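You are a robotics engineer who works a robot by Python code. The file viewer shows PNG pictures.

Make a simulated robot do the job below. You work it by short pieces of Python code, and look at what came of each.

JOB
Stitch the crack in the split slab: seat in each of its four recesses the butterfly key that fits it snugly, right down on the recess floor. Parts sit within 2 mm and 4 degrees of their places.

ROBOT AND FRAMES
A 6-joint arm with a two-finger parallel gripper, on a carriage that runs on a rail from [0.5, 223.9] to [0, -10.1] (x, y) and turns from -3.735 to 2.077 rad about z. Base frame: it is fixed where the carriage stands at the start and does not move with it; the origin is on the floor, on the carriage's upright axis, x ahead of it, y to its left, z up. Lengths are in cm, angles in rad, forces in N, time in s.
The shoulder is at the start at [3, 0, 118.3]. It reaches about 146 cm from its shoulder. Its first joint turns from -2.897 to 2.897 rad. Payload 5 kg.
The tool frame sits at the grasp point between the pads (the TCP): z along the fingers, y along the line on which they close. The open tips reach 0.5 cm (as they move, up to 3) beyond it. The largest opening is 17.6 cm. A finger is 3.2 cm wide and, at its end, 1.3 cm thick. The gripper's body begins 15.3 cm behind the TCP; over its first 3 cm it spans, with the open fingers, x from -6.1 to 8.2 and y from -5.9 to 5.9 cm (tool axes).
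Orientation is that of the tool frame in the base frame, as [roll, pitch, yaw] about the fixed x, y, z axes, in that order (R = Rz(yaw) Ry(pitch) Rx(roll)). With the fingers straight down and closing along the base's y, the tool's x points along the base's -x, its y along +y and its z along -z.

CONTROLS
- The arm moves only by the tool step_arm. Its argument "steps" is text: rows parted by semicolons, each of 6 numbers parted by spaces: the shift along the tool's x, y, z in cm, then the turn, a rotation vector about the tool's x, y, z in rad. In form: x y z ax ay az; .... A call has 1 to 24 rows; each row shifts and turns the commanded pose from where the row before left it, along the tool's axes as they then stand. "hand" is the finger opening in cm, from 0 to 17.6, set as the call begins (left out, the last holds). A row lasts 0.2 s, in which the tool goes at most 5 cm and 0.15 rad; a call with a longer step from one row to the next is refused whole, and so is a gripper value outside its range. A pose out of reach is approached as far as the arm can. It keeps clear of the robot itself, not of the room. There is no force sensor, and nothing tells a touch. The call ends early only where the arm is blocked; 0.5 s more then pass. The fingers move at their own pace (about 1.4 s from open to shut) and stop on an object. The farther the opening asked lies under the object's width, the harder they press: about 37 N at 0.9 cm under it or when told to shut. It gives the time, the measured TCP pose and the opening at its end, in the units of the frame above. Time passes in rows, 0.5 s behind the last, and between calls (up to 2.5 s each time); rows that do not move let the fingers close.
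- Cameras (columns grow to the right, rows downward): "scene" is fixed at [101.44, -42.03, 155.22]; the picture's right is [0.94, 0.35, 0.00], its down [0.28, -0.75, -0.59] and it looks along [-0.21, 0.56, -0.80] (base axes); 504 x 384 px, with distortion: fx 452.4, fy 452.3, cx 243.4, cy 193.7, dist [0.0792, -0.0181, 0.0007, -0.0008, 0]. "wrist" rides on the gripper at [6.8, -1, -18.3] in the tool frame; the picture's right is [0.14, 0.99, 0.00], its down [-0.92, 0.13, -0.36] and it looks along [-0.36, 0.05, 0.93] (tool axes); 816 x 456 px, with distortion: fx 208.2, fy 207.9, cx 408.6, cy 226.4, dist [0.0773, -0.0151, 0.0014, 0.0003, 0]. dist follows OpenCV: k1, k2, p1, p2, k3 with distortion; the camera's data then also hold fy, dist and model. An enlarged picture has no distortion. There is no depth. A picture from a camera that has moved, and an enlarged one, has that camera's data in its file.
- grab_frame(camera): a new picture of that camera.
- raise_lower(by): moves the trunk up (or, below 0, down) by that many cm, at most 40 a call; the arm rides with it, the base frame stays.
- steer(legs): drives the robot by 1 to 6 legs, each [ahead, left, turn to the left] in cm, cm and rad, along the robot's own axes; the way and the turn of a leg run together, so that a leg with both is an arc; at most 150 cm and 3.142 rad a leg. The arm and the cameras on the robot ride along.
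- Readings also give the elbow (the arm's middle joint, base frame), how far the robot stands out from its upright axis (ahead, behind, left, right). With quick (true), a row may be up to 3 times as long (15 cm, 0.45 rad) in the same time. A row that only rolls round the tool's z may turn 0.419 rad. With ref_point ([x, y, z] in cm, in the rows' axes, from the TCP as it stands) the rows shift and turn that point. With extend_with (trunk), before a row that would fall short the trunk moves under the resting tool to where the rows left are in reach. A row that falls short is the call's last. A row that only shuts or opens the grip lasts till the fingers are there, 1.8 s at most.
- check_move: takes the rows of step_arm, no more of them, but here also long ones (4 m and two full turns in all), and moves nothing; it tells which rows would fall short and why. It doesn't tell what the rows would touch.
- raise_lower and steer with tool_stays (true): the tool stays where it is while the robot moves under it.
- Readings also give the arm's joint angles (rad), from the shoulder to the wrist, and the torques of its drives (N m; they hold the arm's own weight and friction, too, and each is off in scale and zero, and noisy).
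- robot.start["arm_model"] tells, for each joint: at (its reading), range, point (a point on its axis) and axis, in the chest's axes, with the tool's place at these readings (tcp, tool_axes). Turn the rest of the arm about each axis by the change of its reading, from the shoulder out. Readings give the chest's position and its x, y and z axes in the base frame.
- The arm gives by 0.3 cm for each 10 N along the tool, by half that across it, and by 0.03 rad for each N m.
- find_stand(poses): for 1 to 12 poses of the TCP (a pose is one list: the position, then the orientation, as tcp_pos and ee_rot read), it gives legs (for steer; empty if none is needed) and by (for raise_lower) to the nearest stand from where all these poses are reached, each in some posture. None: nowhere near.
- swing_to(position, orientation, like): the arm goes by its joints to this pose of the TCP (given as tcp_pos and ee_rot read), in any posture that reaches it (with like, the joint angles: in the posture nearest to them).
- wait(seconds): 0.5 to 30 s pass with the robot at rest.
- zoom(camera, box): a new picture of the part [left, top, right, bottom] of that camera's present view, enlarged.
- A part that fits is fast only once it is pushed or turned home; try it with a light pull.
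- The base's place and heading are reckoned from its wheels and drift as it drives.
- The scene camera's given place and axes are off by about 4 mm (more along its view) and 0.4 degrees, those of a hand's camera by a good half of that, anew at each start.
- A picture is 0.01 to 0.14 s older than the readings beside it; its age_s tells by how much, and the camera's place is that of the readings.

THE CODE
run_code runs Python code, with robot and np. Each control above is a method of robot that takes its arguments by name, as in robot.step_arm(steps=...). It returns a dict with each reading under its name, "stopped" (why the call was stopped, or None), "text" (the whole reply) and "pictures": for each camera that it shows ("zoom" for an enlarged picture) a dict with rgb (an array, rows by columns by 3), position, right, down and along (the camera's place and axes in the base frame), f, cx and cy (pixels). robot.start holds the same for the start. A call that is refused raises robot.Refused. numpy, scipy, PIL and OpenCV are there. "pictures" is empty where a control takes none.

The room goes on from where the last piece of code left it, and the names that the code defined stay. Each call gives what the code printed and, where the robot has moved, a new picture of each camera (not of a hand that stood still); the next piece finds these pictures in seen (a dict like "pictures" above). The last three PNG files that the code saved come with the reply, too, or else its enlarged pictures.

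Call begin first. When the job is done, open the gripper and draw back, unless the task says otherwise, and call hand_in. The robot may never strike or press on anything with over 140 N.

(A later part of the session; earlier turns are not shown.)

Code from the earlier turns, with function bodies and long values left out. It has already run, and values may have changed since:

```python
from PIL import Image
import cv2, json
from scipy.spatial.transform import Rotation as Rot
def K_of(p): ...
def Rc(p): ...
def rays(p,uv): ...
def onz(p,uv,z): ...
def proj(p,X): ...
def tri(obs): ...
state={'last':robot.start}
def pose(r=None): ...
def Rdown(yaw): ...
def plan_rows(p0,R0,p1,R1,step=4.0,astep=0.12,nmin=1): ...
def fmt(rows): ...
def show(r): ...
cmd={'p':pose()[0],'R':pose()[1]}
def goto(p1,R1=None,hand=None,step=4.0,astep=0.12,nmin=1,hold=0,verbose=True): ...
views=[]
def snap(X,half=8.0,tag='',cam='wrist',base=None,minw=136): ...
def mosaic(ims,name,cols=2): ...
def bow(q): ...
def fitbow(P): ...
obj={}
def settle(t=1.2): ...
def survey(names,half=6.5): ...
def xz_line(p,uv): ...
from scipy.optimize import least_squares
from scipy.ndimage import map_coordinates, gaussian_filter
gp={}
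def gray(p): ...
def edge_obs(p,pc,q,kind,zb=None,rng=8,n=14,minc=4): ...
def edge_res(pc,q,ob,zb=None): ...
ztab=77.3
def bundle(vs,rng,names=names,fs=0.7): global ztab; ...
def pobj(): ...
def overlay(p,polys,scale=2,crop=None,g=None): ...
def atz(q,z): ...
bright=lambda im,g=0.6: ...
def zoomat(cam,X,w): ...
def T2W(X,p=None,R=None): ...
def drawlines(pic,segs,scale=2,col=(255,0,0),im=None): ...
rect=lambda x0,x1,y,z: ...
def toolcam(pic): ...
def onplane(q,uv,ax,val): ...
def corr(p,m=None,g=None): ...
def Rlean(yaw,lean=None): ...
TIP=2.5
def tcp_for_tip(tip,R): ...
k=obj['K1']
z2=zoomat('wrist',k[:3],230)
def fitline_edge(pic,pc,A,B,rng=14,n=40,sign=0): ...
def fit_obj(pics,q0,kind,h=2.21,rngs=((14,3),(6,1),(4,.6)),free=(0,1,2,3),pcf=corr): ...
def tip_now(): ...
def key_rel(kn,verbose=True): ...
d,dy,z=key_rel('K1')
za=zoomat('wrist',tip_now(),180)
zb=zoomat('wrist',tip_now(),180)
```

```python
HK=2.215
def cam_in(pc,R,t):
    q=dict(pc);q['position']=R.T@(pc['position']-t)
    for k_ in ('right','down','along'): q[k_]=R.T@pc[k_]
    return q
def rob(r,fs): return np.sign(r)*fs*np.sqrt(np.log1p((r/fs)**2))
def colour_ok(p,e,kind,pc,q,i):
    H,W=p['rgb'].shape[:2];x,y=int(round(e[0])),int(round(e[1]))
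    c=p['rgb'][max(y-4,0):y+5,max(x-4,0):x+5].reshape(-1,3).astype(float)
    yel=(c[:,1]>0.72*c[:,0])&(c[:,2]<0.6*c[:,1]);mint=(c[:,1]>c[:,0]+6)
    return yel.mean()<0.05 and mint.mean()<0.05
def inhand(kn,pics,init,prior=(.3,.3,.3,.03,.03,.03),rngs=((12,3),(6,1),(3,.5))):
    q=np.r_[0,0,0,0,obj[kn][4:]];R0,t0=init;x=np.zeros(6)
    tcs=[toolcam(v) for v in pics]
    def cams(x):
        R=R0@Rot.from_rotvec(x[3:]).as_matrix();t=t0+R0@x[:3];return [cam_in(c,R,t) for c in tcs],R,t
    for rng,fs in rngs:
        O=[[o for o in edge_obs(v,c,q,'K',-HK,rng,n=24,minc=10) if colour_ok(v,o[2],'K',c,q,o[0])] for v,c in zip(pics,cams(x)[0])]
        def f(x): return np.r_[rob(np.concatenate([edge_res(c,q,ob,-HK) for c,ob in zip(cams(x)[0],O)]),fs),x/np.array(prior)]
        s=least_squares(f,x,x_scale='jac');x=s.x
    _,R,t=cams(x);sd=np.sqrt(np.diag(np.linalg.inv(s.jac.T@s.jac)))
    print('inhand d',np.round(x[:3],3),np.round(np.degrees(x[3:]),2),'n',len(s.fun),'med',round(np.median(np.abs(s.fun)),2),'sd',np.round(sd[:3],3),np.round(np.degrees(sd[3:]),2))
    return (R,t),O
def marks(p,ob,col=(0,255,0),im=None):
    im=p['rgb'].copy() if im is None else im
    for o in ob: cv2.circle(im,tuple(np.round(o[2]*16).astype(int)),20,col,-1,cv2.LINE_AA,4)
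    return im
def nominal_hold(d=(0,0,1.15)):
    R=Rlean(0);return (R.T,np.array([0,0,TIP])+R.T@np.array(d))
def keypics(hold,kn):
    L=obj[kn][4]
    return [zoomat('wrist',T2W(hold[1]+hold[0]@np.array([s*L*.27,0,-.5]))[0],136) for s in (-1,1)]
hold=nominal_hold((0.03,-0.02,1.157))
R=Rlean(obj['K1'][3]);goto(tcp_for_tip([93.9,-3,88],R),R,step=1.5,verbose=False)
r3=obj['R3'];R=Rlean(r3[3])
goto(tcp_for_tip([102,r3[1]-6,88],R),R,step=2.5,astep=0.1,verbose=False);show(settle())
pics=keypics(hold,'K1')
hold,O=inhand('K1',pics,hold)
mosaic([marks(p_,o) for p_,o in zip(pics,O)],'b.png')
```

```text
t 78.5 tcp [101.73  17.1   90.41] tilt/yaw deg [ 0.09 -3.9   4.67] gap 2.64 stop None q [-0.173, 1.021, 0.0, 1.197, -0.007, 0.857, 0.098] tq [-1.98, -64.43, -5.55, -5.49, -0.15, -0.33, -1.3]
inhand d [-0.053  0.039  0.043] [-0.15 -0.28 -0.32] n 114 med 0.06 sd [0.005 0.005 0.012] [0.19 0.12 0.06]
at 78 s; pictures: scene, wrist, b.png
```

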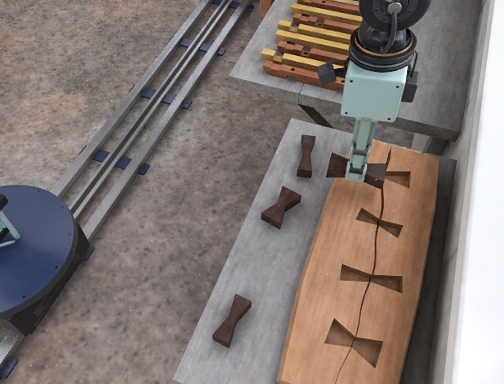

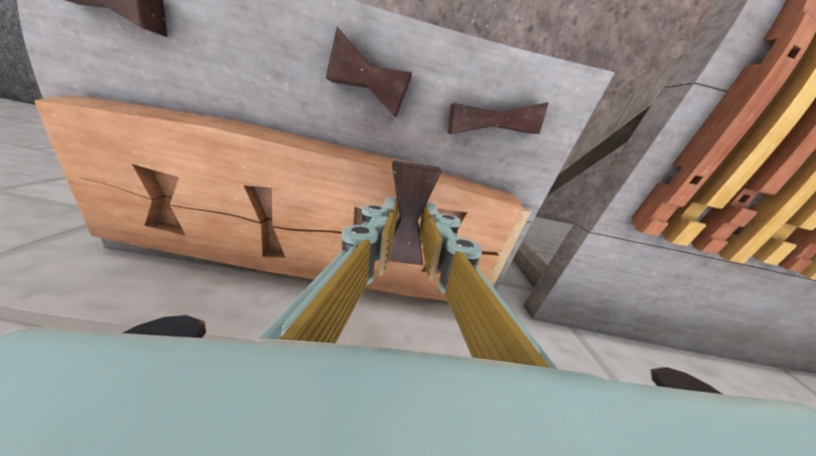

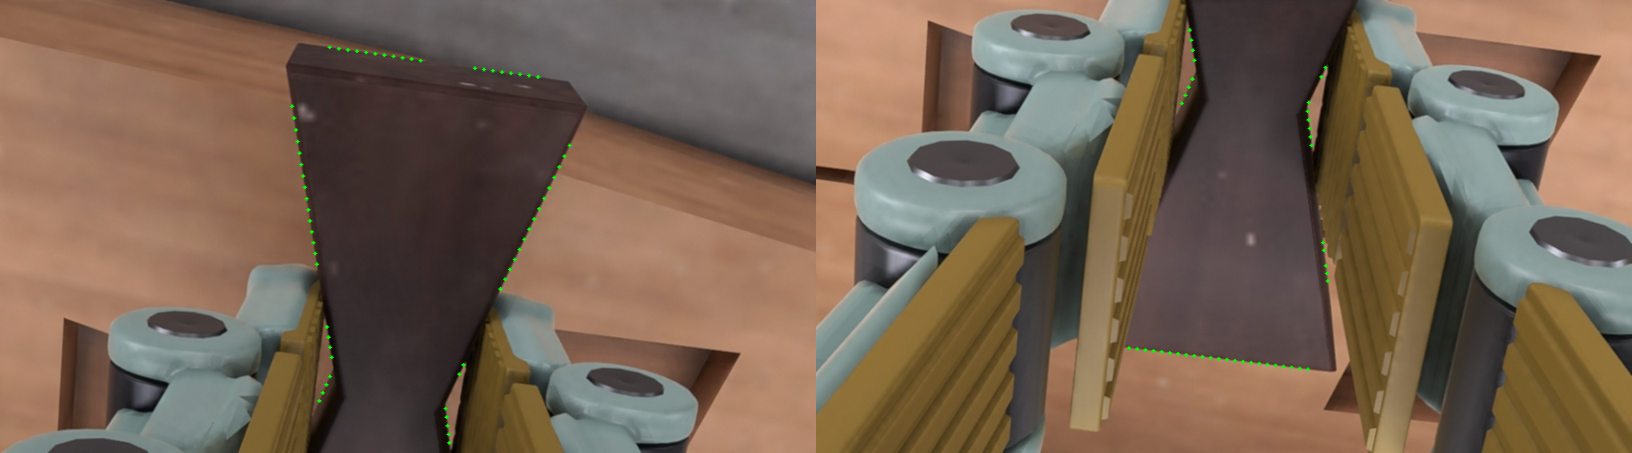

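```python
ZS=82.248
avail=['K0','K2','K3','R0','R1','R2','R3']
def locate(lms,hold=None,kn=None,draw=False):
    base=robot.grab_frame(camera='wrist')['pictures']['wrist'];H,W=base['rgb'].shape[:2];pics=[]
    for k_ in lms:
        u=proj(base,bow(obj[k_]))
        if u[:,0].min()<5 or u[:,0].max()>W-5 or u[:,1].min()<3 or u[:,1].max()>330: continue
        c=(u.min(0)+u.max(0))/2;sz=u.max(0)-u.min(0);w=max(136,sz[0]+16,(sz[1]+12)*W/H);h=w*H/W
        l=np.clip(c[0]-w/2,0,W-w);t=np.clip(c[1]-h/2,0,H-h)
        z=dict(robot.zoom(camera='wrist',box=[int(round(l)),int(round(t)),int(round(l+w)),int(round(t+h))])['pictures']['zoom'])
        z['cam']='wrist';z['tcp'],z['Rt']=pose();z['tag']=k_;pics.append(z)
    g=np.zeros(6)
    for rng,fs in ((14,3),(6,1),(3,.5)):
        O=[[o for o in edge_obs(v,corr(v,g=g),obj[v['tag']],v['tag'][0],ztab,rng,n=16,minc=8) if colour_ok(v,o[2],0,0,0,0)] for v in pics]
        def f(g): return np.r_[rob(np.concatenate([edge_res(corr(v,g=g),obj[v['tag']],ob,ztab) for v,ob in zip(pics,O)]),fs),g/[.1,.1,.1,.003,.003,.003]]
        s=least_squares(f,g,x_scale='jac');g=s.x
    p,R=pose();sd=np.sqrt(np.diag(np.linalg.inv(s.jac.T@s.jac)))
    print('locate',[(v['tag'],len(o)) for v,o in zip(pics,O)],'g',np.round(g[:3],3),np.round(np.degrees(g[3:]),2),'med',round(np.median(np.abs(s.fun)),2),'sd',np.round(sd[:3],3))
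    if draw: mosaic([marks(v,o) for v,o in zip(pics,O)],'loc.png')
    return p+g[:3],Rot.from_rotvec(g[3:]).as_matrix()@R
def key_world(pR,hold): return pR[1]@hold[0],pR[0]+pR[1]@hold[1]
KB=0.16 # chamfer below the lower silhouette edge
def key_err(Kw,rn,label='err'):
    R,t=Kw;r=obj[rn];Rr=Rot.from_euler('z',r[3]).as_matrix()
    b=t+R@np.array([0,0,-HK-KB]);e=Rr.T@(b-[r[0],r[1],ZS]);a=Rot.from_matrix(Rr.T@R).as_rotvec()
    print(label,'bottom centre along/across/up',np.round(e,3),'roll/pitch/yaw deg',np.round(np.degrees(a),2))
    return e,a
def tool_for_key(rn,up,hold):
    r=obj[rn];Rr=Rot.from_euler('z',r[3]).as_matrix();t=np.array([r[0],r[1],ZS+up+HK+KB])
    R=Rr@hold[0].T;return t-R@hold[1],R
def scene_key(kn,Kw,draw=True):
    R0,t0=Kw;z=zoomat('scene',t0+[0,0,-1.5],84);pc=corr(z);q=np.r_[0,0,0,0,obj[kn][4:]];x=np.zeros(6)
    def cam(x):
        R=R0@Rot.from_rotvec(x[3:]).as_matrix();t=t0+x[:3];return cam_in(pc,R,t),R,t
    for rng,fs in ((7,2),(3,.5)):
        O=[o for o in edge_obs(z,cam(x)[0],q,'K',-HK,rng,n=24,minc=10) if colour_ok(z,o[2],0,0,0,0)]
        f=lambda x:np.r_[rob(edge_res(cam(x)[0],q,O,-HK),fs),x/[.2,.2,.005,.001,.001,.02]]
        s=least_squares(f,x,x_scale='jac');x=s.x
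    print('scene n',len(O),'med',round(np.median(np.abs(s.fun)),2))
    return cam(x)[1:],marks(z,O)
p1,R1=tool_for_key('R3',2.5,hold);goto(p1,R1,step=1.5,verbose=False)
p1,R1=tool_for_key('R3',0.8,hold);goto(p1,R1,step=0.5,verbose=False);show(settle());print(cmd['p'])
key_err(key_world(pose(),hold),'R3','readings')
pR=locate(['K2','K3','R0','R1','R2'],draw=True);Kw=key_world(pR,hold);e,a=key_err(Kw,'R3','wrist')
Ks,im=scene_key('K1',Kw);key_err(Ks,'R3','scene')
mosaic([cv2.resize(im,None,fx=2,fy=2,interpolation=cv2.INTER_CUBIC)],'b.png',1)
```

```text
t 82.4 tcp [107.13  22.93  86.73] tilt/yaw deg [ 0.03 -3.84  5.08] gap 2.64 stop None q [-0.22, 1.168, 0.0, 0.927, -0.009, 0.979, 0.136] tq [-1.13, -70.38, -4.93, -4.62, -0.07, -0.14, -1.16]
[107.30780263  23.02441751  86.71768256]
readings bottom centre along/across/up [-0.177 -0.087  0.813] roll/pitch/yaw deg [-0.12 -0.12 -0.01]
locate [('R1', 96), ('R2', 96)] g [ 0.04  -0.077  0.028] [-0.01 -0.04  0.01] med 0.05 sd [0.013 0.006 0.03 ]
wrist bottom centre along/across/up [-0.142 -0.167  0.841] roll/pitch/yaw deg [-0.12 -0.15  0.  ]
scene n 84 med 0.19
scene bottom centre along/across/up [-0.092 -0.125  0.841] roll/pitch/yaw deg [-0.12 -0.15 -0.21]
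at 82 s; pictures: scene, wrist, loc.png, b.png
```

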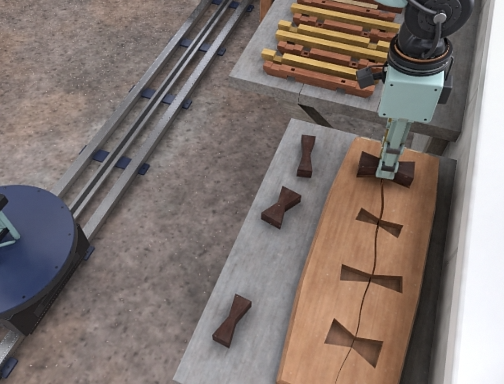

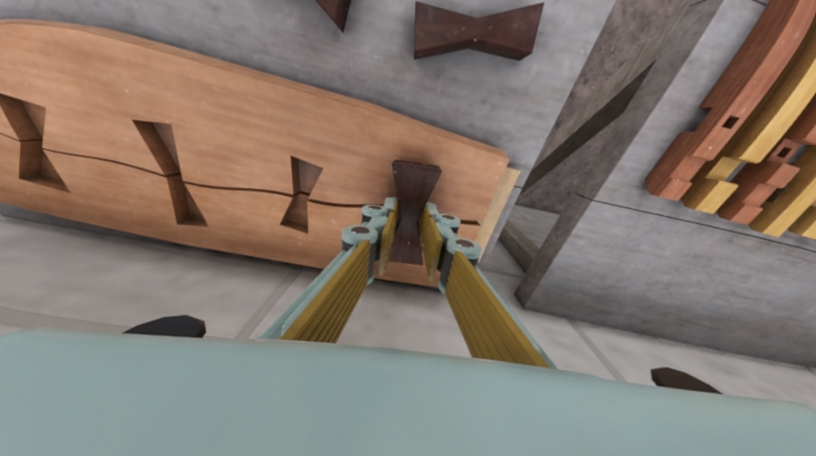

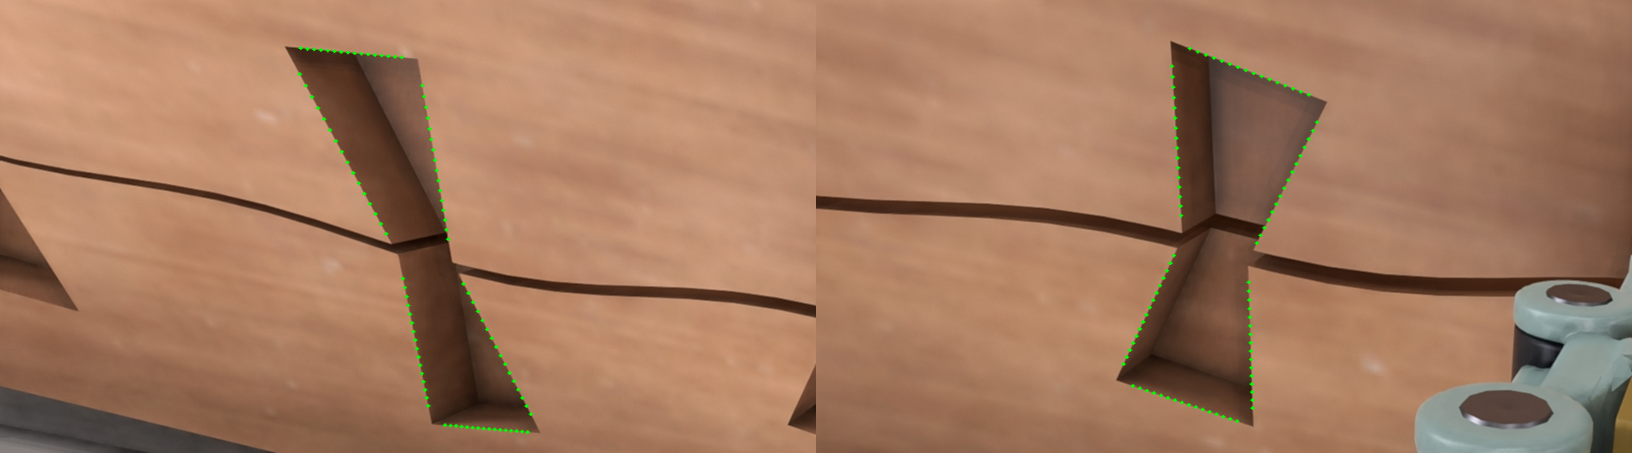

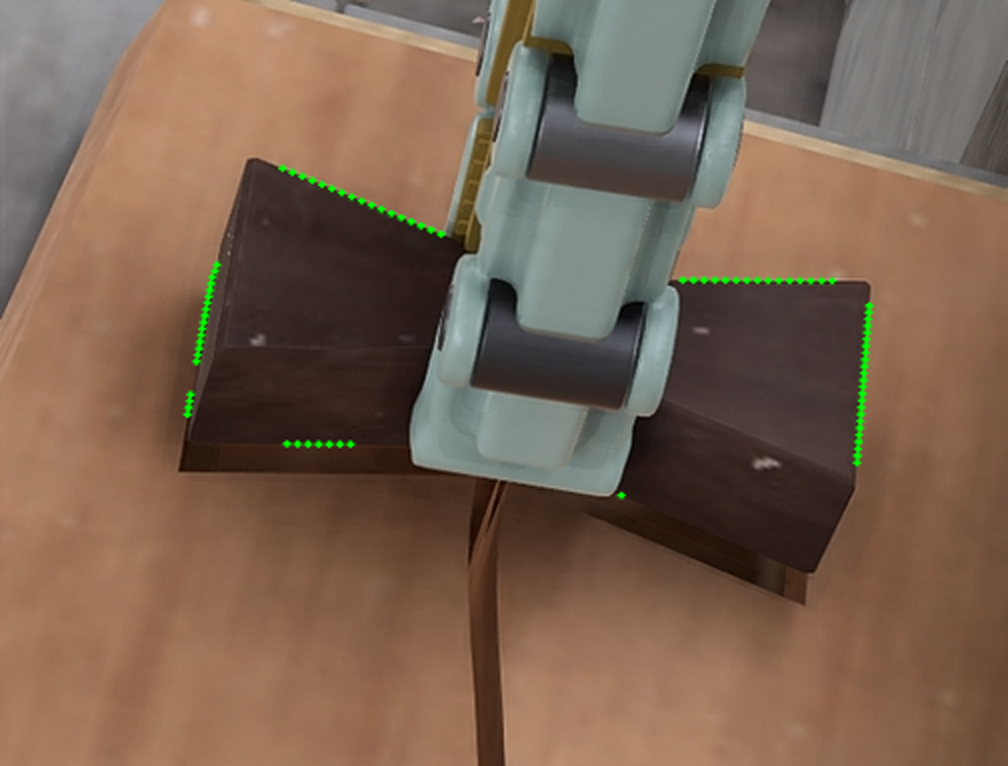

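```python
def locate(lms,draw=False,verbose=True):
    base=robot.grab_frame(camera='wrist')['pictures']['wrist'];H,W=base['rgb'].shape[:2];pics=[]
    for k_ in lms:
        Q=bow(obj[k_])
        if ((Q-base['position'])@base['along']/np.linalg.norm(Q-base['position'],axis=1)).min()<0.42: continue
        u=proj(base,Q);c=u.mean(0)
        if c[0]<15 or c[0]>W-15 or c[1]<12 or c[1]>320: continue
        c=(u.min(0)+u.max(0))/2;sz=u.max(0)-u.min(0);w=max(136,sz[0]+16,(sz[1]+12)*W/H);h=w*H/W
        l=np.clip(c[0]-w/2,0,W-w);t=np.clip(c[1]-h/2,0,H-h)
        z=dict(robot.zoom(camera='wrist',box=[int(round(l)),int(round(t)),int(round(l+w)),int(round(t+h))])['pictures']['zoom'])
        z['cam']='wrist';z['tcp'],z['Rt']=pose();z['tag']=k_;pics.append(z)
    g=np.zeros(6)
    for rng,fs in ((14,3),(6,1),(3,.5)):
        O=[[o for o in edge_obs(v,corr(v,g=g),obj[v['tag']],'R' if v['tag'][0]=='R' else 'K',obj[v['tag']][2]-HK if v['tag'][0]=='K' else ZS,rng,n=16,minc=8) if colour_ok(v,o[2],0,0,0,0)] for v in pics]
        def f(g): return np.r_[rob(np.concatenate([edge_res(corr(v,g=g),obj[v['tag']],ob,obj[v['tag']][2]-HK if v['tag'][0]=='K' else ZS) for v,ob in zip(pics,O)]),fs),g/[.1,.1,.1,.003,.003,.003]]
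        s=least_squares(f,g,x_scale='jac');g=s.x
    p,R=pose();sd=np.sqrt(np.diag(np.linalg.inv(s.jac.T@s.jac)))
    if verbose: print('locate',[(v['tag'],len(o)) for v,o in zip(pics,O)],'g',np.round(g[:3],3),np.round(np.degrees(g[3:]),2),'med',round(np.median(np.abs(s.fun)),2),'sd',np.round(sd[:3],3))
    if draw: mosaic([marks(v,o) for v,o in zip(pics,O)],'loc.png')
    return p+g[:3],Rot.from_rotvec(g[3:]).as_matrix()@R
def measure(kn,rn,lms,scene=True):
    pR=locate(lms);Kw=key_world(pR,hold);e,a=key_err(Kw,rn,'wrist')
    if scene:
        Ks,im=scene_key(kn,Kw);key_err(Ks,rn,'scene');state['im']=im
    return e,a
def nudge(rn,e,a,up,gain=1.0,rot=(0,0,1),step=0.25,wait=1.0):
    Rr=Rot.from_euler('z',obj[rn][3]).as_matrix()
    d=Rr@np.array([-e[0]*gain,-e[1]*gain,up-e[2]]);dR=Rot.from_rotvec(Rr@(-a*np.array(rot)*gain)).as_matrix()
    b=cmd['p']+cmd['R']@(hold[1]+hold[0]@np.array([0,0,-HK-KB]))
    goto(b+dR@(cmd['p']-b)+d,dR@cmd['R'],step=step,verbose=False);r=settle(wait)
    print('moved',np.round(d,3),'cmd-read',np.round(cmd['p']-pose()[0],2),'gap',r['finger_gap'],'tq',r['joint torques'])
lms=['K2','K3','R0','R1','R2']
e,a=measure('K1','R3',lms)
nudge('R3',e,a,0.5);e,a=measure('K1','R3',lms)
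nudge('R3',e,a,0.3);e,a=measure('K1','R3',lms)
```

```text
locate [('K3', 96), ('R0', 92), ('R1', 96), ('R2', 96)] g [ 0.043 -0.069  0.039] [-0.01  0.01 -0.  ] med 0.09 sd [0.006 0.003 0.006]
wrist bottom centre along/across/up [-0.141 -0.16   0.851] roll/pitch/yaw deg [-0.13 -0.11 -0.02]
scene n 84 med 0.19
scene bottom centre along/across/up [-0.095 -0.135  0.852] roll/pitch/yaw deg [-0.13 -0.1  -0.18]
moved [ 0.127  0.171 -0.351] cmd-read [ 0.04 -0.08  0.02] gap 2.64 tq [-2.15, -70.07, -7.34, -6.88, -0.17, -0.21, -1.0]
locate [('K3', 92), ('R0', 86), ('R1', 96), ('R2', 96)] g [-0.089 -0.057  0.03 ] [ 0.    0.01 -0.05] med 0.1 sd [0.006 0.003 0.006]
wrist bottom centre along/across/up [0.016 0.191 0.462] roll/pitch/yaw deg [-0.11 -0.11 -0.06]
scene n 57 med 0.09
scene bottom centre along/across/up [0.08  0.082 0.462] roll/pitch/yaw deg [-0.11 -0.11 -0.15]
moved [-0.001 -0.191 -0.162] cmd-read [0.08 0.04 0.04] gap 2.64 tq [-1.87, -69.94, -7.37, -5.96, -0.09, -0.22, -1.0]
locate [('K3', 92), ('R0', 84), ('R1', 96), ('R2', 96)] g [ 0.012 -0.059  0.084] [-0.01  0.06 -0.  ] med 0.09 sd [0.006 0.003 0.006]
wrist bottom centre along/across/up [ 0.047 -0.139  0.326] roll/pitch/yaw deg [-0.18 -0.05  0.04]
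scene n 80 med 0.13
scene bottom centre along/across/up [ 0.009 -0.119  0.326] roll/pitch/yaw deg [-0.18 -0.05 -0.1 ]
at 86 s; pictures: scene, wrist, 212_zoom.png, 213_zoom.png, 215_zoom.png
```

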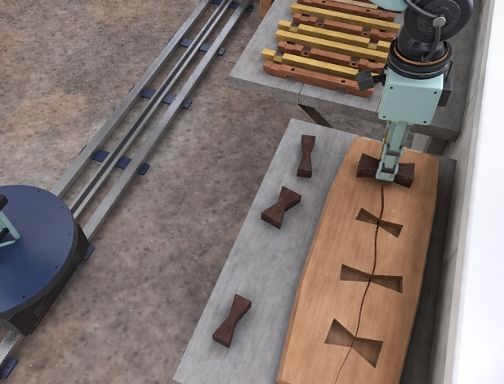

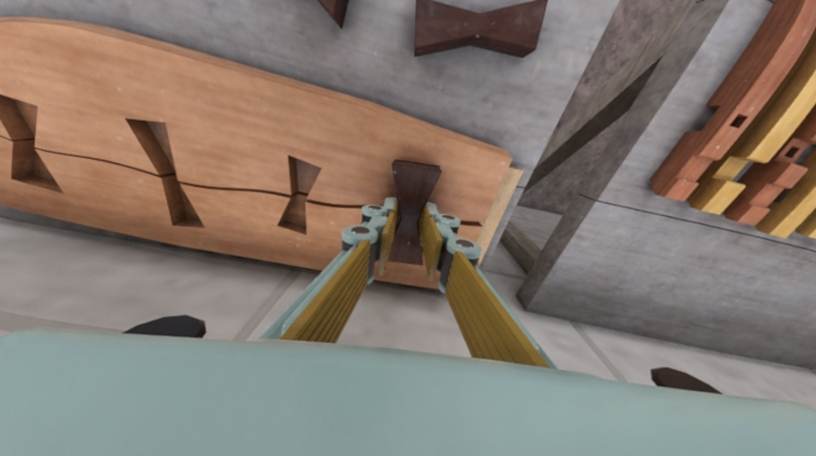

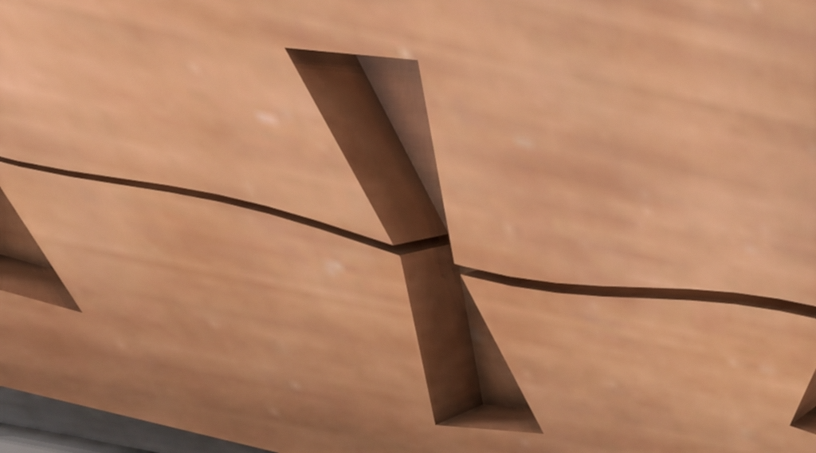

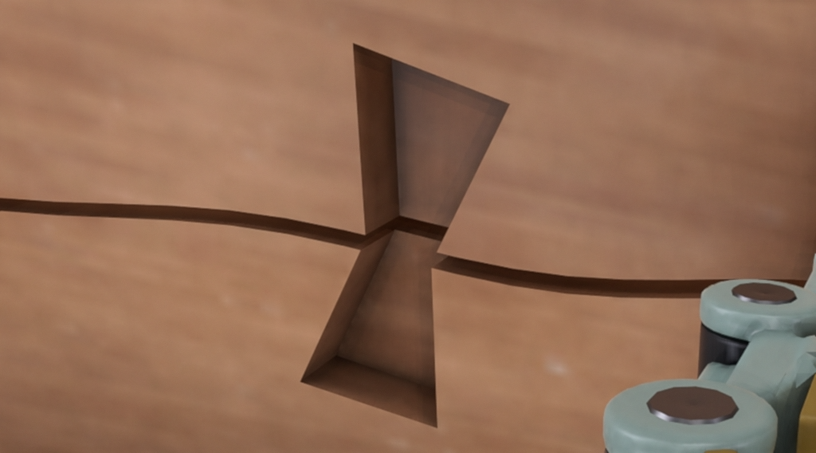

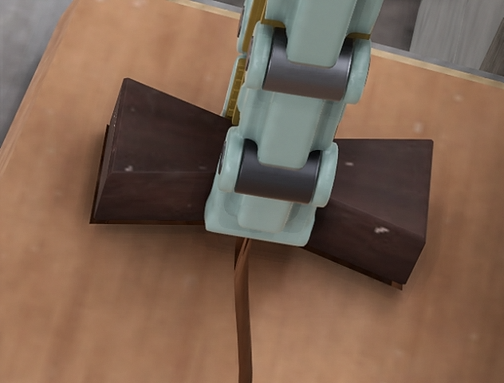

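```python
for i in range(6):
    r=settle(0.7 if i<4 else 3)
    pR=locate(['K3','R2'],verbose=False);key_err(key_world(pR,hold),'R3','t=%.1f'%r['time_s']);print('   ',r['tcp_pos'],r['joint angles'][0],r['joint torques'][0],r['chest position'])
Image.fromarray(state['im']).save('b.png')
```

```text
t=86.5 bottom centre along/across/up [ 0.05  -0.131  0.329] roll/pitch/yaw deg [-0.13 -0.07  0.04]
    [107.35, 22.97, 86.16] -0.22 -0.95 [0.02, -0.05, 118.26]
t=87.2 bottom centre along/across/up [ 0.05  -0.131  0.33 ] roll/pitch/yaw deg [-0.14 -0.07  0.04]
    [107.35, 22.97, 86.16] -0.22 -0.57 [0.02, -0.05, 118.26]
t=87.9 bottom centre along/across/up [ 0.049 -0.134  0.33 ] roll/pitch/yaw deg [-0.14 -0.07  0.04]
    [107.35, 22.97, 86.16] -0.22 -1.27 [0.02, -0.05, 118.26]
t=88.6 bottom centre along/across/up [ 0.049 -0.146  0.33 ] roll/pitch/yaw deg [-0.14 -0.07  0.04]
    [107.35, 22.96, 86.16] -0.22 -1.13 [0.02, -0.05, 118.26]
t=91.6 bottom centre along/across/up [ 0.049 -0.132  0.329] roll/pitch/yaw deg [-0.13 -0.07  0.04]
    [107.35, 22.97, 86.16] -0.22 -1.4 [0.02, -0.05, 118.26]
t=94.6 bottom centre along/across/up [ 0.05  -0.134  0.331] roll/pitch/yaw deg [-0.13 -0.07  0.04]
    [107.35, 22.97, 86.16] -0.22 -2.16 [0.02, -0.05, 118.26]
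at 95 s; pictures: scene, wrist, b.png
```

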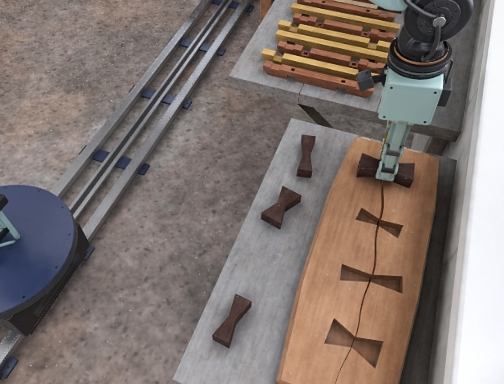

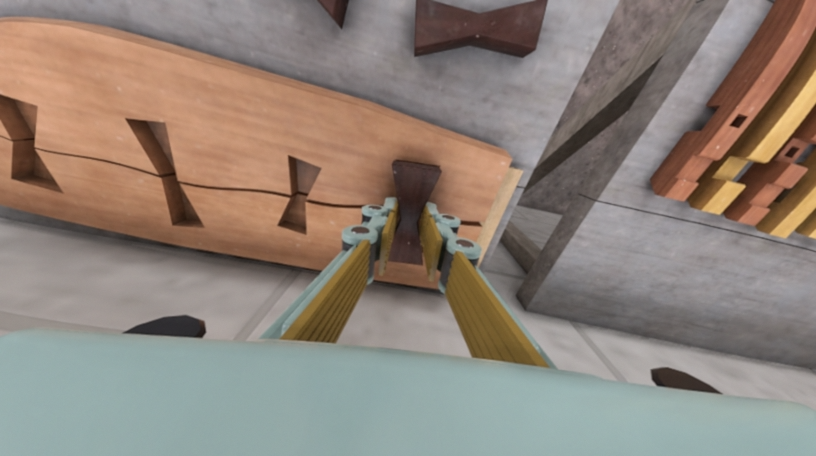

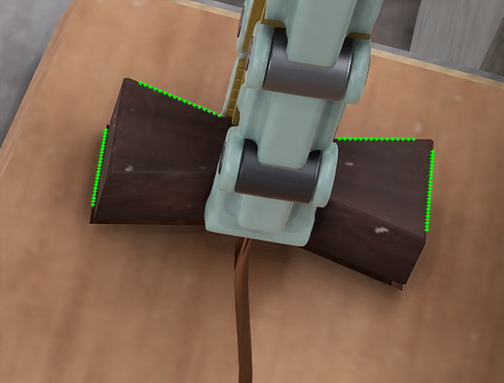

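```python
e,a=measure('K1','R3',lms,scene=False)
for i in range(5):
    nudge('R3',e,a,e[2],gain=0.45,rot=(0,0,0),wait=1.5);e,a=measure('K1','R3',lms)
    if np.hypot(e[0],e[1])<0.04: break
Image.fromarray(state['im']).save('b.png')
```

```text
locate [('K3', 92), ('R0', 84), ('R1', 96), ('R2', 96)] g [ 0.013 -0.059  0.084] [-0.01  0.06 -0.  ] med 0.09 sd [0.006 0.003 0.006]
wrist bottom centre along/across/up [ 0.049 -0.129  0.327] roll/pitch/yaw deg [-0.18 -0.06  0.04]
moved [-0.027  0.056  0.   ] cmd-read [0.06 0.09 0.04] gap 2.64 tq [-1.24, -69.88, -5.47, -5.48, 0.08, -0.23, -1.12]
locate [('K3', 92), ('R0', 84), ('R1', 96), ('R2', 96)] g [ 0.013 -0.057  0.083] [-0.01  0.06 -0.  ] med 0.09 sd [0.006 0.003 0.006]
wrist bottom centre along/across/up [ 0.049 -0.127  0.326] roll/pitch/yaw deg [-0.18 -0.06  0.04]
scene n 80 med 0.13
scene bottom centre along/across/up [ 0.011 -0.115  0.326] roll/pitch/yaw deg [-0.18 -0.05 -0.1 ]
moved [-0.027  0.055  0.   ] cmd-read [ 0.2  -0.01 -0.01] gap 2.64 tq [-1.22, -70.37, -5.64, -6.34, 0.02, -0.26, -1.05]
locate [('K3', 92), ('R0', 84), ('R1', 96), ('R2', 96)] g [ 0.098 -0.061 -0.031] [0.01 0.05 0.14] med 0.1 sd [0.006 0.003 0.006]
wrist bottom centre along/across/up [-0.022  0.027  0.261] roll/pitch/yaw deg [-0.16 -0.07  0.18]
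scene n 80 med 0.14
scene bottom centre along/across/up [-0.007  0.016  0.261] roll/pitch/yaw deg [-0.16 -0.06 -0.09]
at 98 s; pictures: scene, wrist, b.png
```

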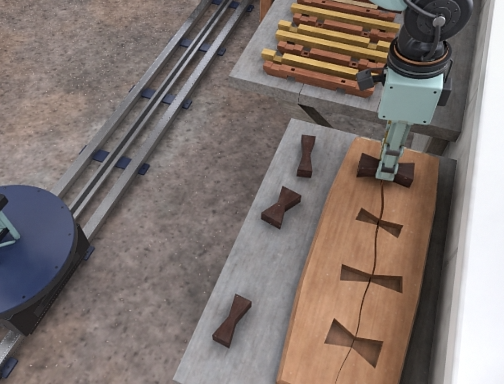

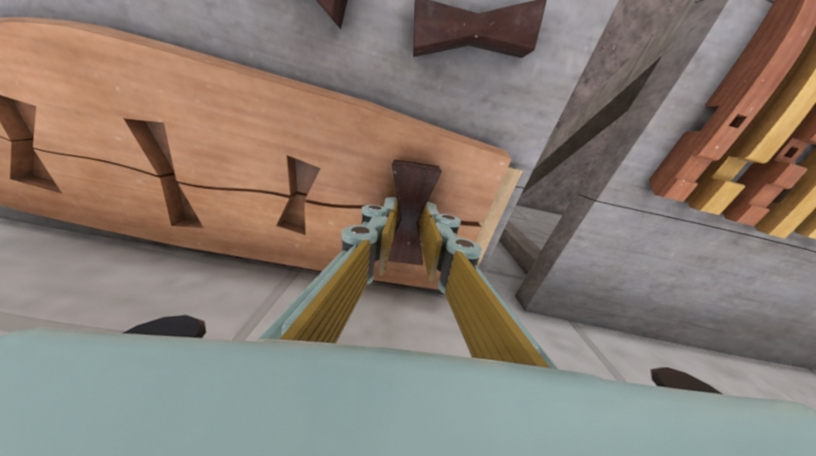

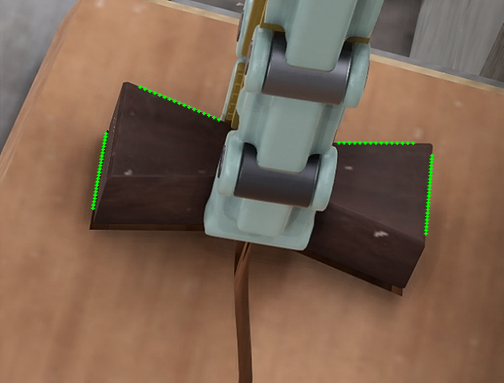

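```python
nudge('R3',e,a,-0.3,gain=0,step=0.12);e,a=measure('K1','R3',lms)
pics=keypics(hold,'K1');h2,O=inhand('K1',pics,hold)
mosaic([state['im']]+[bright(p_['rgb']) for p_ in pics],'b.png')
```

```text
moved [ 0.     0.    -0.561] cmd-read [ 0.19  0.11 -0.07] gap 2.64 tq [-0.87, -71.35, -5.83, -4.89, -0.17, -0.43, -1.11]
locate [('K3', 83), ('R1', 96), ('R2', 96)] g [ 0.106 -0.074 -0.008] [0.05 0.09 0.  ] med 0.07 sd [0.006 0.004 0.008]
wrist bottom centre along/across/up [-0.014 -0.101 -0.215] roll/pitch/yaw deg [-0.06 -0.09 -0.12]
scene n 112 med 0.26
scene bottom centre along/across/up [-0.     0.015 -0.215] roll/pitch/yaw deg [-0.06 -0.08 -0.13]
inhand d [-0.007  0.086  0.007] [ 0.5  -0.06  0.25] n 92 med 0.14 sd [0.005 0.005 0.013] [0.32 0.15 0.07]
at 101 s; pictures: scene, wrist, b.png
```

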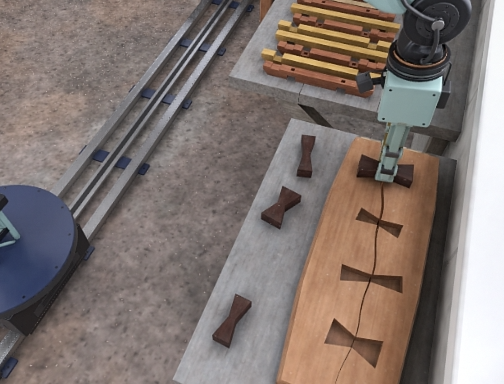

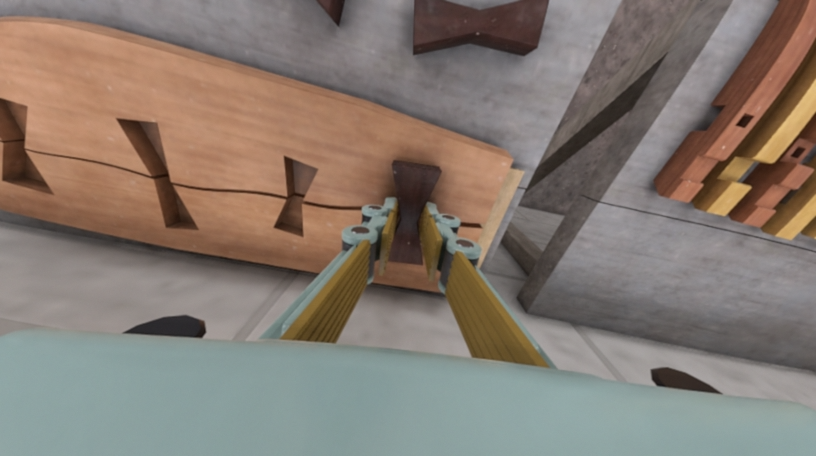

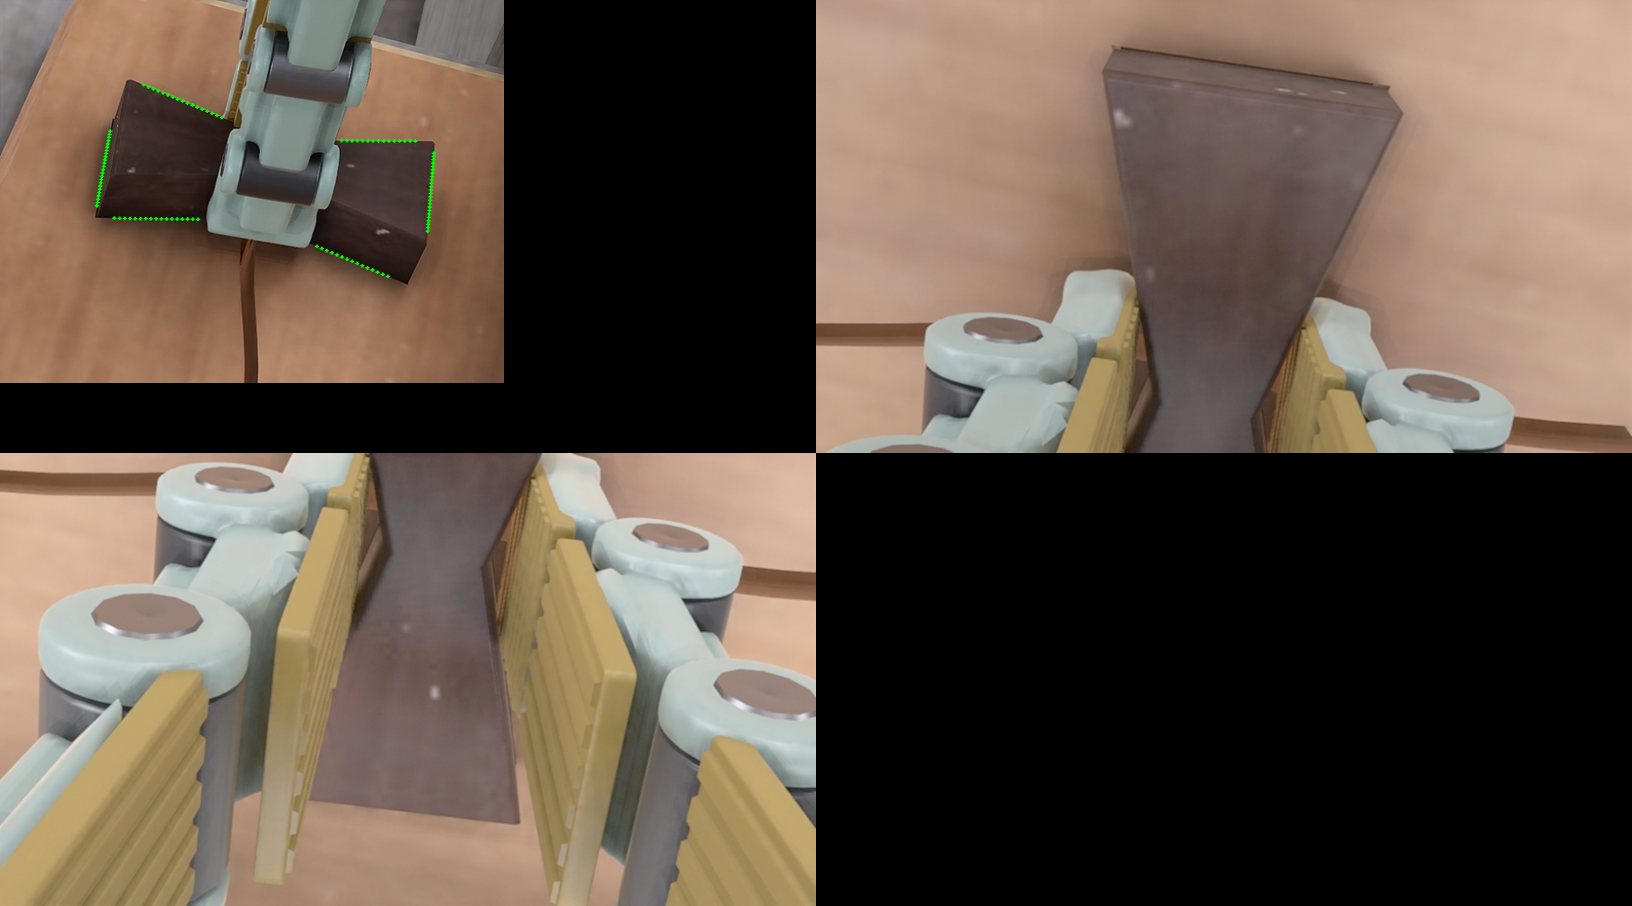

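```python
nudge('R3',e,a,-0.62,gain=0,step=0.12);e,a=measure('K1','R3',lms,scene=False)
if e[2]<-0.42:
    nudge('R3',e,a,-0.98,gain=0,step=0.12);e,a=measure('K1','R3',lms)
pics=keypics(hold,'K1')
mosaic([state['im']]+[bright(p_['rgb']) for p_ in pics],'b.png')
```

```text
moved [ 0.     0.    -0.405] cmd-read [0.1  0.02 0.04] gap 2.64 tq [-0.89, -71.16, -6.8, -5.39, -0.24, -0.36, -0.99]
locate [('K3', 75), ('R1', 96), ('R2', 96)] g [-0.02  -0.037  0.058] [-0.05  0.08  0.1 ] med 0.07 sd [0.006 0.004 0.008]
wrist bottom centre along/across/up [-0.04   0.023 -0.66 ] roll/pitch/yaw deg [-0.16 -0.09  0.09]
moved [ 0.    0.   -0.32] cmd-read [ 0.09  0.02 -0.22] gap 2.64 tq [-1.33, -63.85, -5.94, -5.87, 0.25, -0.69, -1.14]
locate [('K3', 73), ('R1', 96), ('R2', 96)] g [ 0.005 -0.115 -0.062] [0.05 0.1  0.03] med 0.07 sd [0.006 0.003 0.009]
wrist bottom centre along/across/up [-0.019 -0.057 -0.84 ] roll/pitch/yaw deg [-0.13  0.03  0.01]
scene n 80 med 0.14
scene bottom centre along/across/up [ 0.027  0.135 -0.839] roll/pitch/yaw deg [-0.13  0.04 -0.09]
at 104 s; pictures: scene, wrist, b.png
```

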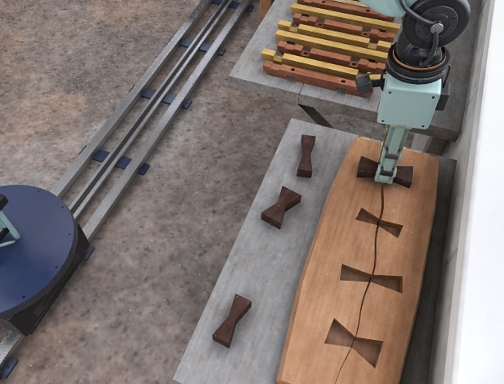

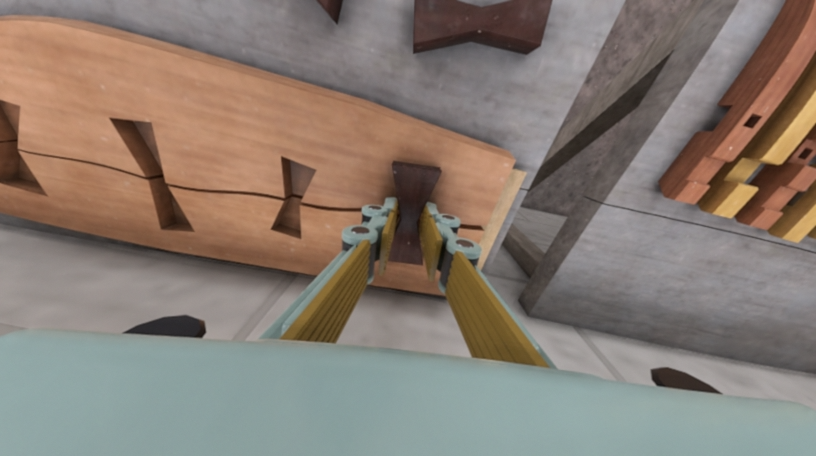

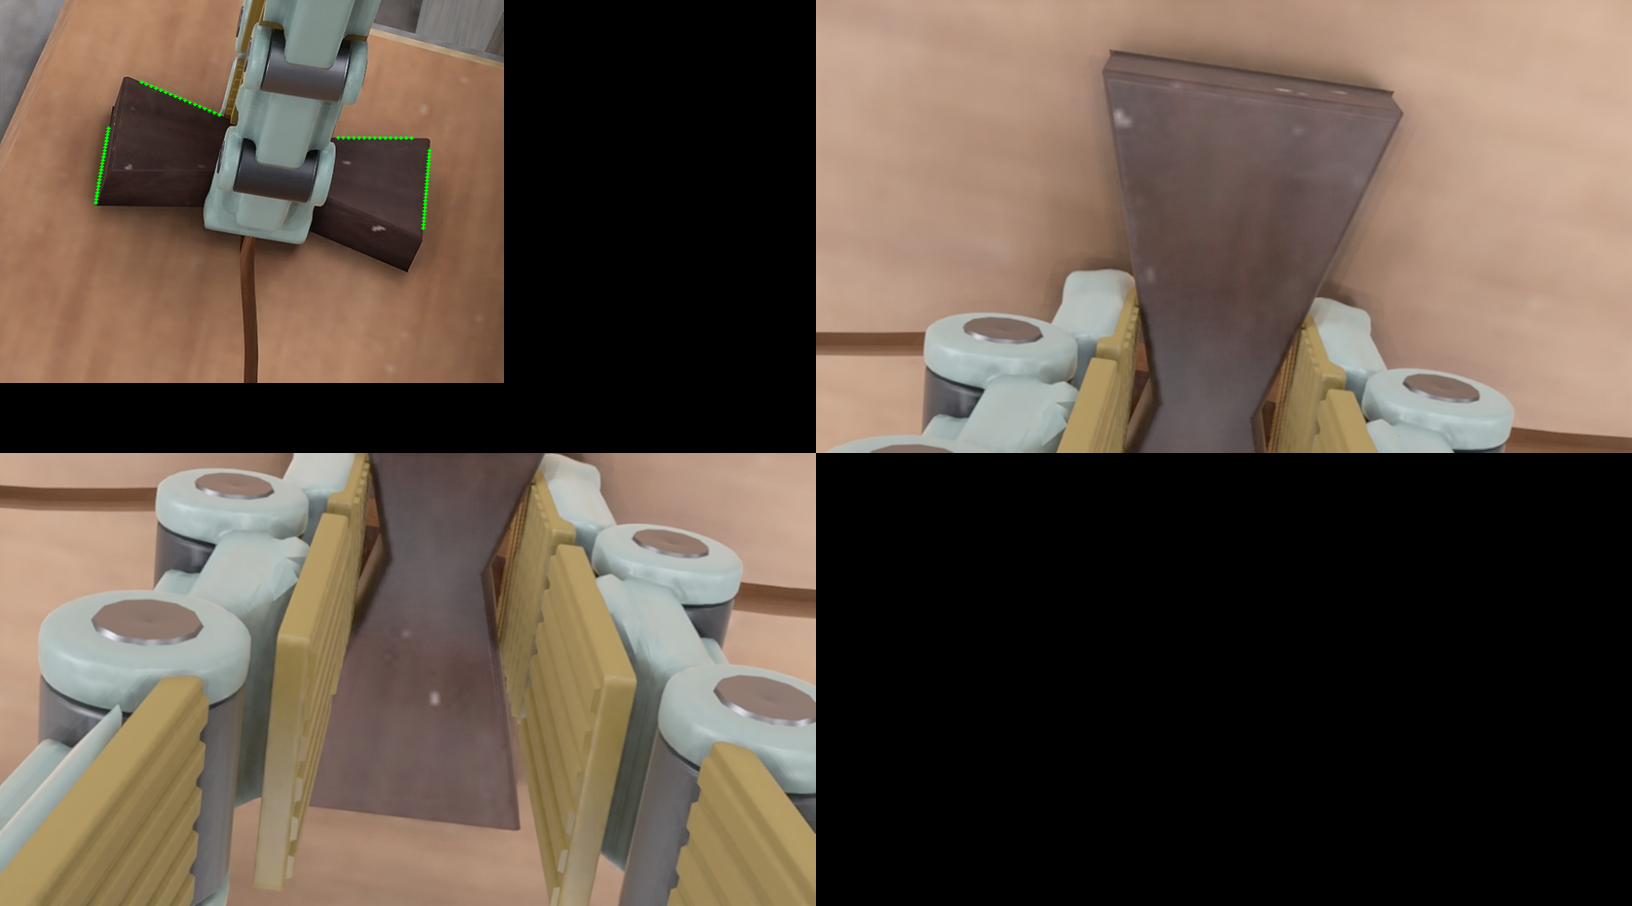

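```python
goto(cmd['p']+[0,0,0.15],verbose=False)
goto(cmd['p'],hand=4.5,hold=4,verbose=False)
goto(cmd['p']+[-1.0,0,3.0],step=0.6,verbose=False);show(settle())
def seated(kn,rn,ztop0=83.3,cam='scene',draw=True):
    """height and tilt of a key standing in its recess, from its upper silhouette edges"""
    r=obj[rn];q=np.r_[0,0,0,0,obj[kn][4:]];Rr=Rot.from_euler('z',r[3]).as_matrix()
    z=zoomat(cam,[r[0],r[1],82.8],84 if cam=='scene' else 190);pc=corr(z);best=None
    def camf(x):
        R=Rr@Rot.from_rotvec([x[3],x[4],0]).as_matrix();t=np.array([r[0],r[1],x[2]])+Rr@np.array([x[0],x[1],0]);return cam_in(pc,R,t)
    for z0 in np.arange(82.6,84.6,0.25):
        x=np.array([0,0,z0,0,0.])
        for rng,fs in ((8,2),(3,.5)):
            O=[o for o in edge_obs(z,camf(x),q,'K',ZS-x[2],rng,n=24,minc=14) if o[1]==0 and colour_ok(z,o[2],0,0,0,0)]
            if len(O)<8: break
            f=lambda x:np.r_[rob(edge_res(camf(x),q,O,ZS-x[2]),fs),x[:2]/.01,x[3:]/[.005,.03]]
            s=least_squares(f,x,x_scale='jac');x=s.x
        else:
            sc=(np.abs(s.fun[:-4])<0.6).sum()
            if best is None or sc>best[0]: best=(sc,x.copy(),O)
    sc,x,O=best
    print(kn,'in',rn,cam,'top silhouette z',round(x[2],3),'depth',round(ZS-(x[2]-HK-KB),3),'xy',np.round(x[:2],3),'roll/pitch',np.round(np.degrees(x[3:]),2),'inliers',sc,len(O))
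    return x,marks(z,O)
x,im=seated('K1','R3')
mosaic([im,bright(zoomat('wrist',obj['R3'][:3],200)['rgb'])],'b.png')
```

```text
t 109.2 tcp [106.35  23.19  88.08] tilt/yaw deg [ 0.09 -3.61  5.13] gap 4.45 stop None q [-0.223, 1.14, 0.0, 0.965, -0.009, 0.972, 0.14] tq [-1.36, -68.07, -6.48, -6.75, 0.06, -0.13, -1.16]
K1 in R3 scene top silhouette z 83.114 depth 1.509 xy [ 0.001 -0.   ] roll/pitch [0.   0.04] inliers 55 55
at 109 s; pictures: scene, wrist, b.png
```

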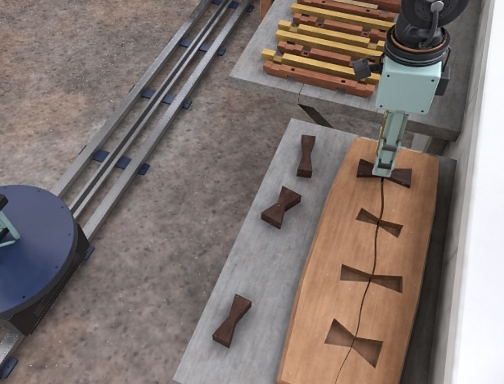

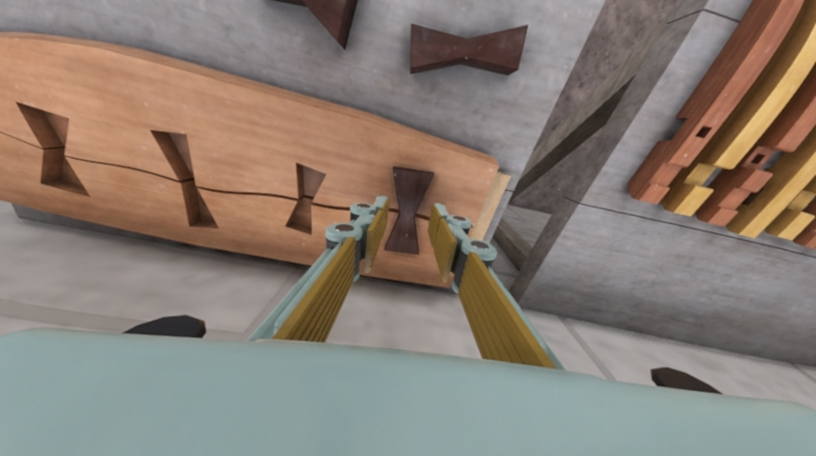

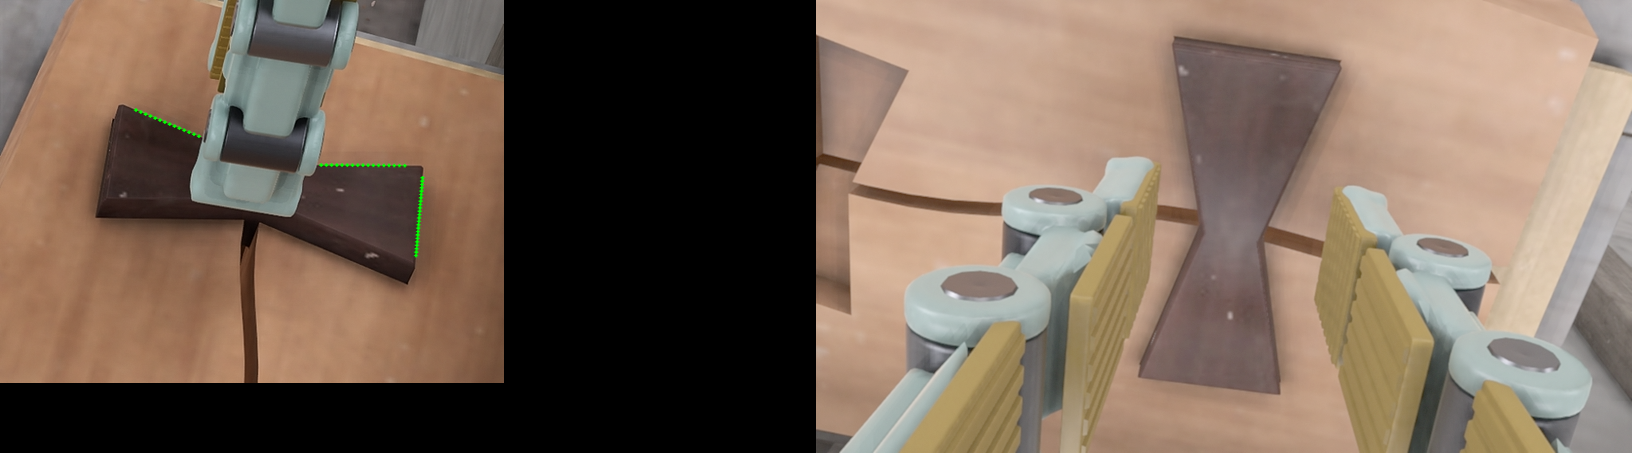

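```python
def rectify(v,xs,ys,z):
    X,Y=np.meshgrid(xs,ys);u=proj(corr(v,g=gp[v['grp']]),np.c_[X.ravel(),Y.ravel(),np.full(X.size,z)])
    G=v['rgb'].astype(float).mean(2);H,W=G.shape
    ok=(u[:,0]>2)&(u[:,0]<W-3)&(u[:,1]>2)&(u[:,1]<H-3)
    return map_coordinates(G,[u[:,1],u[:,0]],order=1).reshape(X.shape),ok.mean()
def sweep(ids,xs,ys,zs):
    out=[]
    for z in zs:
        I=[]
        for i in ids:
            a_,ok=rectify(views[i],xs,ys,z)
            if ok<1: continue
            a_=gaussian_filter(a_,1)-gaussian_filter(a_,5);a_=a_[6:-6,6:-6];I.append((a_-a_.mean()).ravel()/a_.std())
        I=np.array(I);C=I@I.T/I.shape[1];out.append(C[np.triu_indices(len(I),1)].mean())
    j=np.argmax(out);return round(zs[j],3),round(out[j],2),len(I)
zs=np.arange(77.7,78.5,0.02)
print('table',sweep([0,8,26,30],np.arange(84.8,86.8,.03),np.arange(-19,-12,.03),zs),sweep([3,16,23,35],np.arange(85,87.5,.03),np.arange(22,28,.03),zs))
# floor edges of the recesses: scan the depth, sum the contrast across visible wall feet
for rn in ['R0','R1','R2','R3']:
    res=[]
    for v in views:
        if v['tag']!=rn: continue
        pc=corr(v,g=gp[v['grp']]);G=gray(v);P=bow(obj[rn]);top=proj(pc,P).astype(np.float32)
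        for i in range(6):
            A,B=P[i].copy(),P[(i+1)%6].copy();d=B-A;nw=np.array([d[1],-d[0],0]);nw/=np.linalg.norm(nw)
            sl=-(pc['position']-A)@nw/(pc['position'][2]-A[2])
            if sl<0.25: continue
            zz=np.arange(80.1,81.2,0.01);ss=np.linspace(.35,.65,9)
            pr=[]
            for z_ in zz:
                Q=A+ss[:,None]*d;Q[:,2]=z_;u=proj(pc,Q);pr.append(map_coordinates(G,[u[:,1],u[:,0]],order=1).mean())
            if not all(cv2.pointPolygonTest(top,tuple(map(float,uu)),True)>3 for uu in proj(pc,np.c_[(A+ss[:,None]*d)[:,:2],np.full(9,80.4)])): continue
            g=np.abs(np.gradient(gaussian_filter(np.array(pr),1.5)));j=np.argmax(g)
            if g[j]>0.25: res.append(round(zz[j],2))
    print(rn,sorted(res),np.median(res))
```

```text
table (np.float64(78.08), np.float64(0.9), 4) (np.float64(78.04), np.float64(0.93), 4)
R0 [np.float64(80.15), np.float64(80.63), np.float64(80.64), np.float64(80.65), np.float64(80.65), np.float64(80.66), np.float64(80.67)] 80.65
R1 [np.float64(80.38), np.float64(80.39), np.float64(80.63), np.float64(80.63), np.float64(80.64), np.float64(80.65), np.float64(80.65), np.float64(80.65), np.float64(80.65), np.float64(80.65), np.float64(80.67), np.float64(81.08), np.float64(81.15)] 80.65
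R2 [np.float64(80.38), np.float64(80.64), np.float64(80.64), np.float64(80.65), np.float64(80.65), np.float64(80.66), np.float64(80.67), np.float64(80.68), np.float64(80.68)] 80.65
R3 [np.float64(80.35), np.float64(80.4), np.float64(80.64), np.float64(80.66), np.float64(80.66), np.float64(80.66), np.float64(80.67), np.float64(80.68), np.float64(80.68)] 80.66
at 109 s; pictures: none, as the robot has not moved
```

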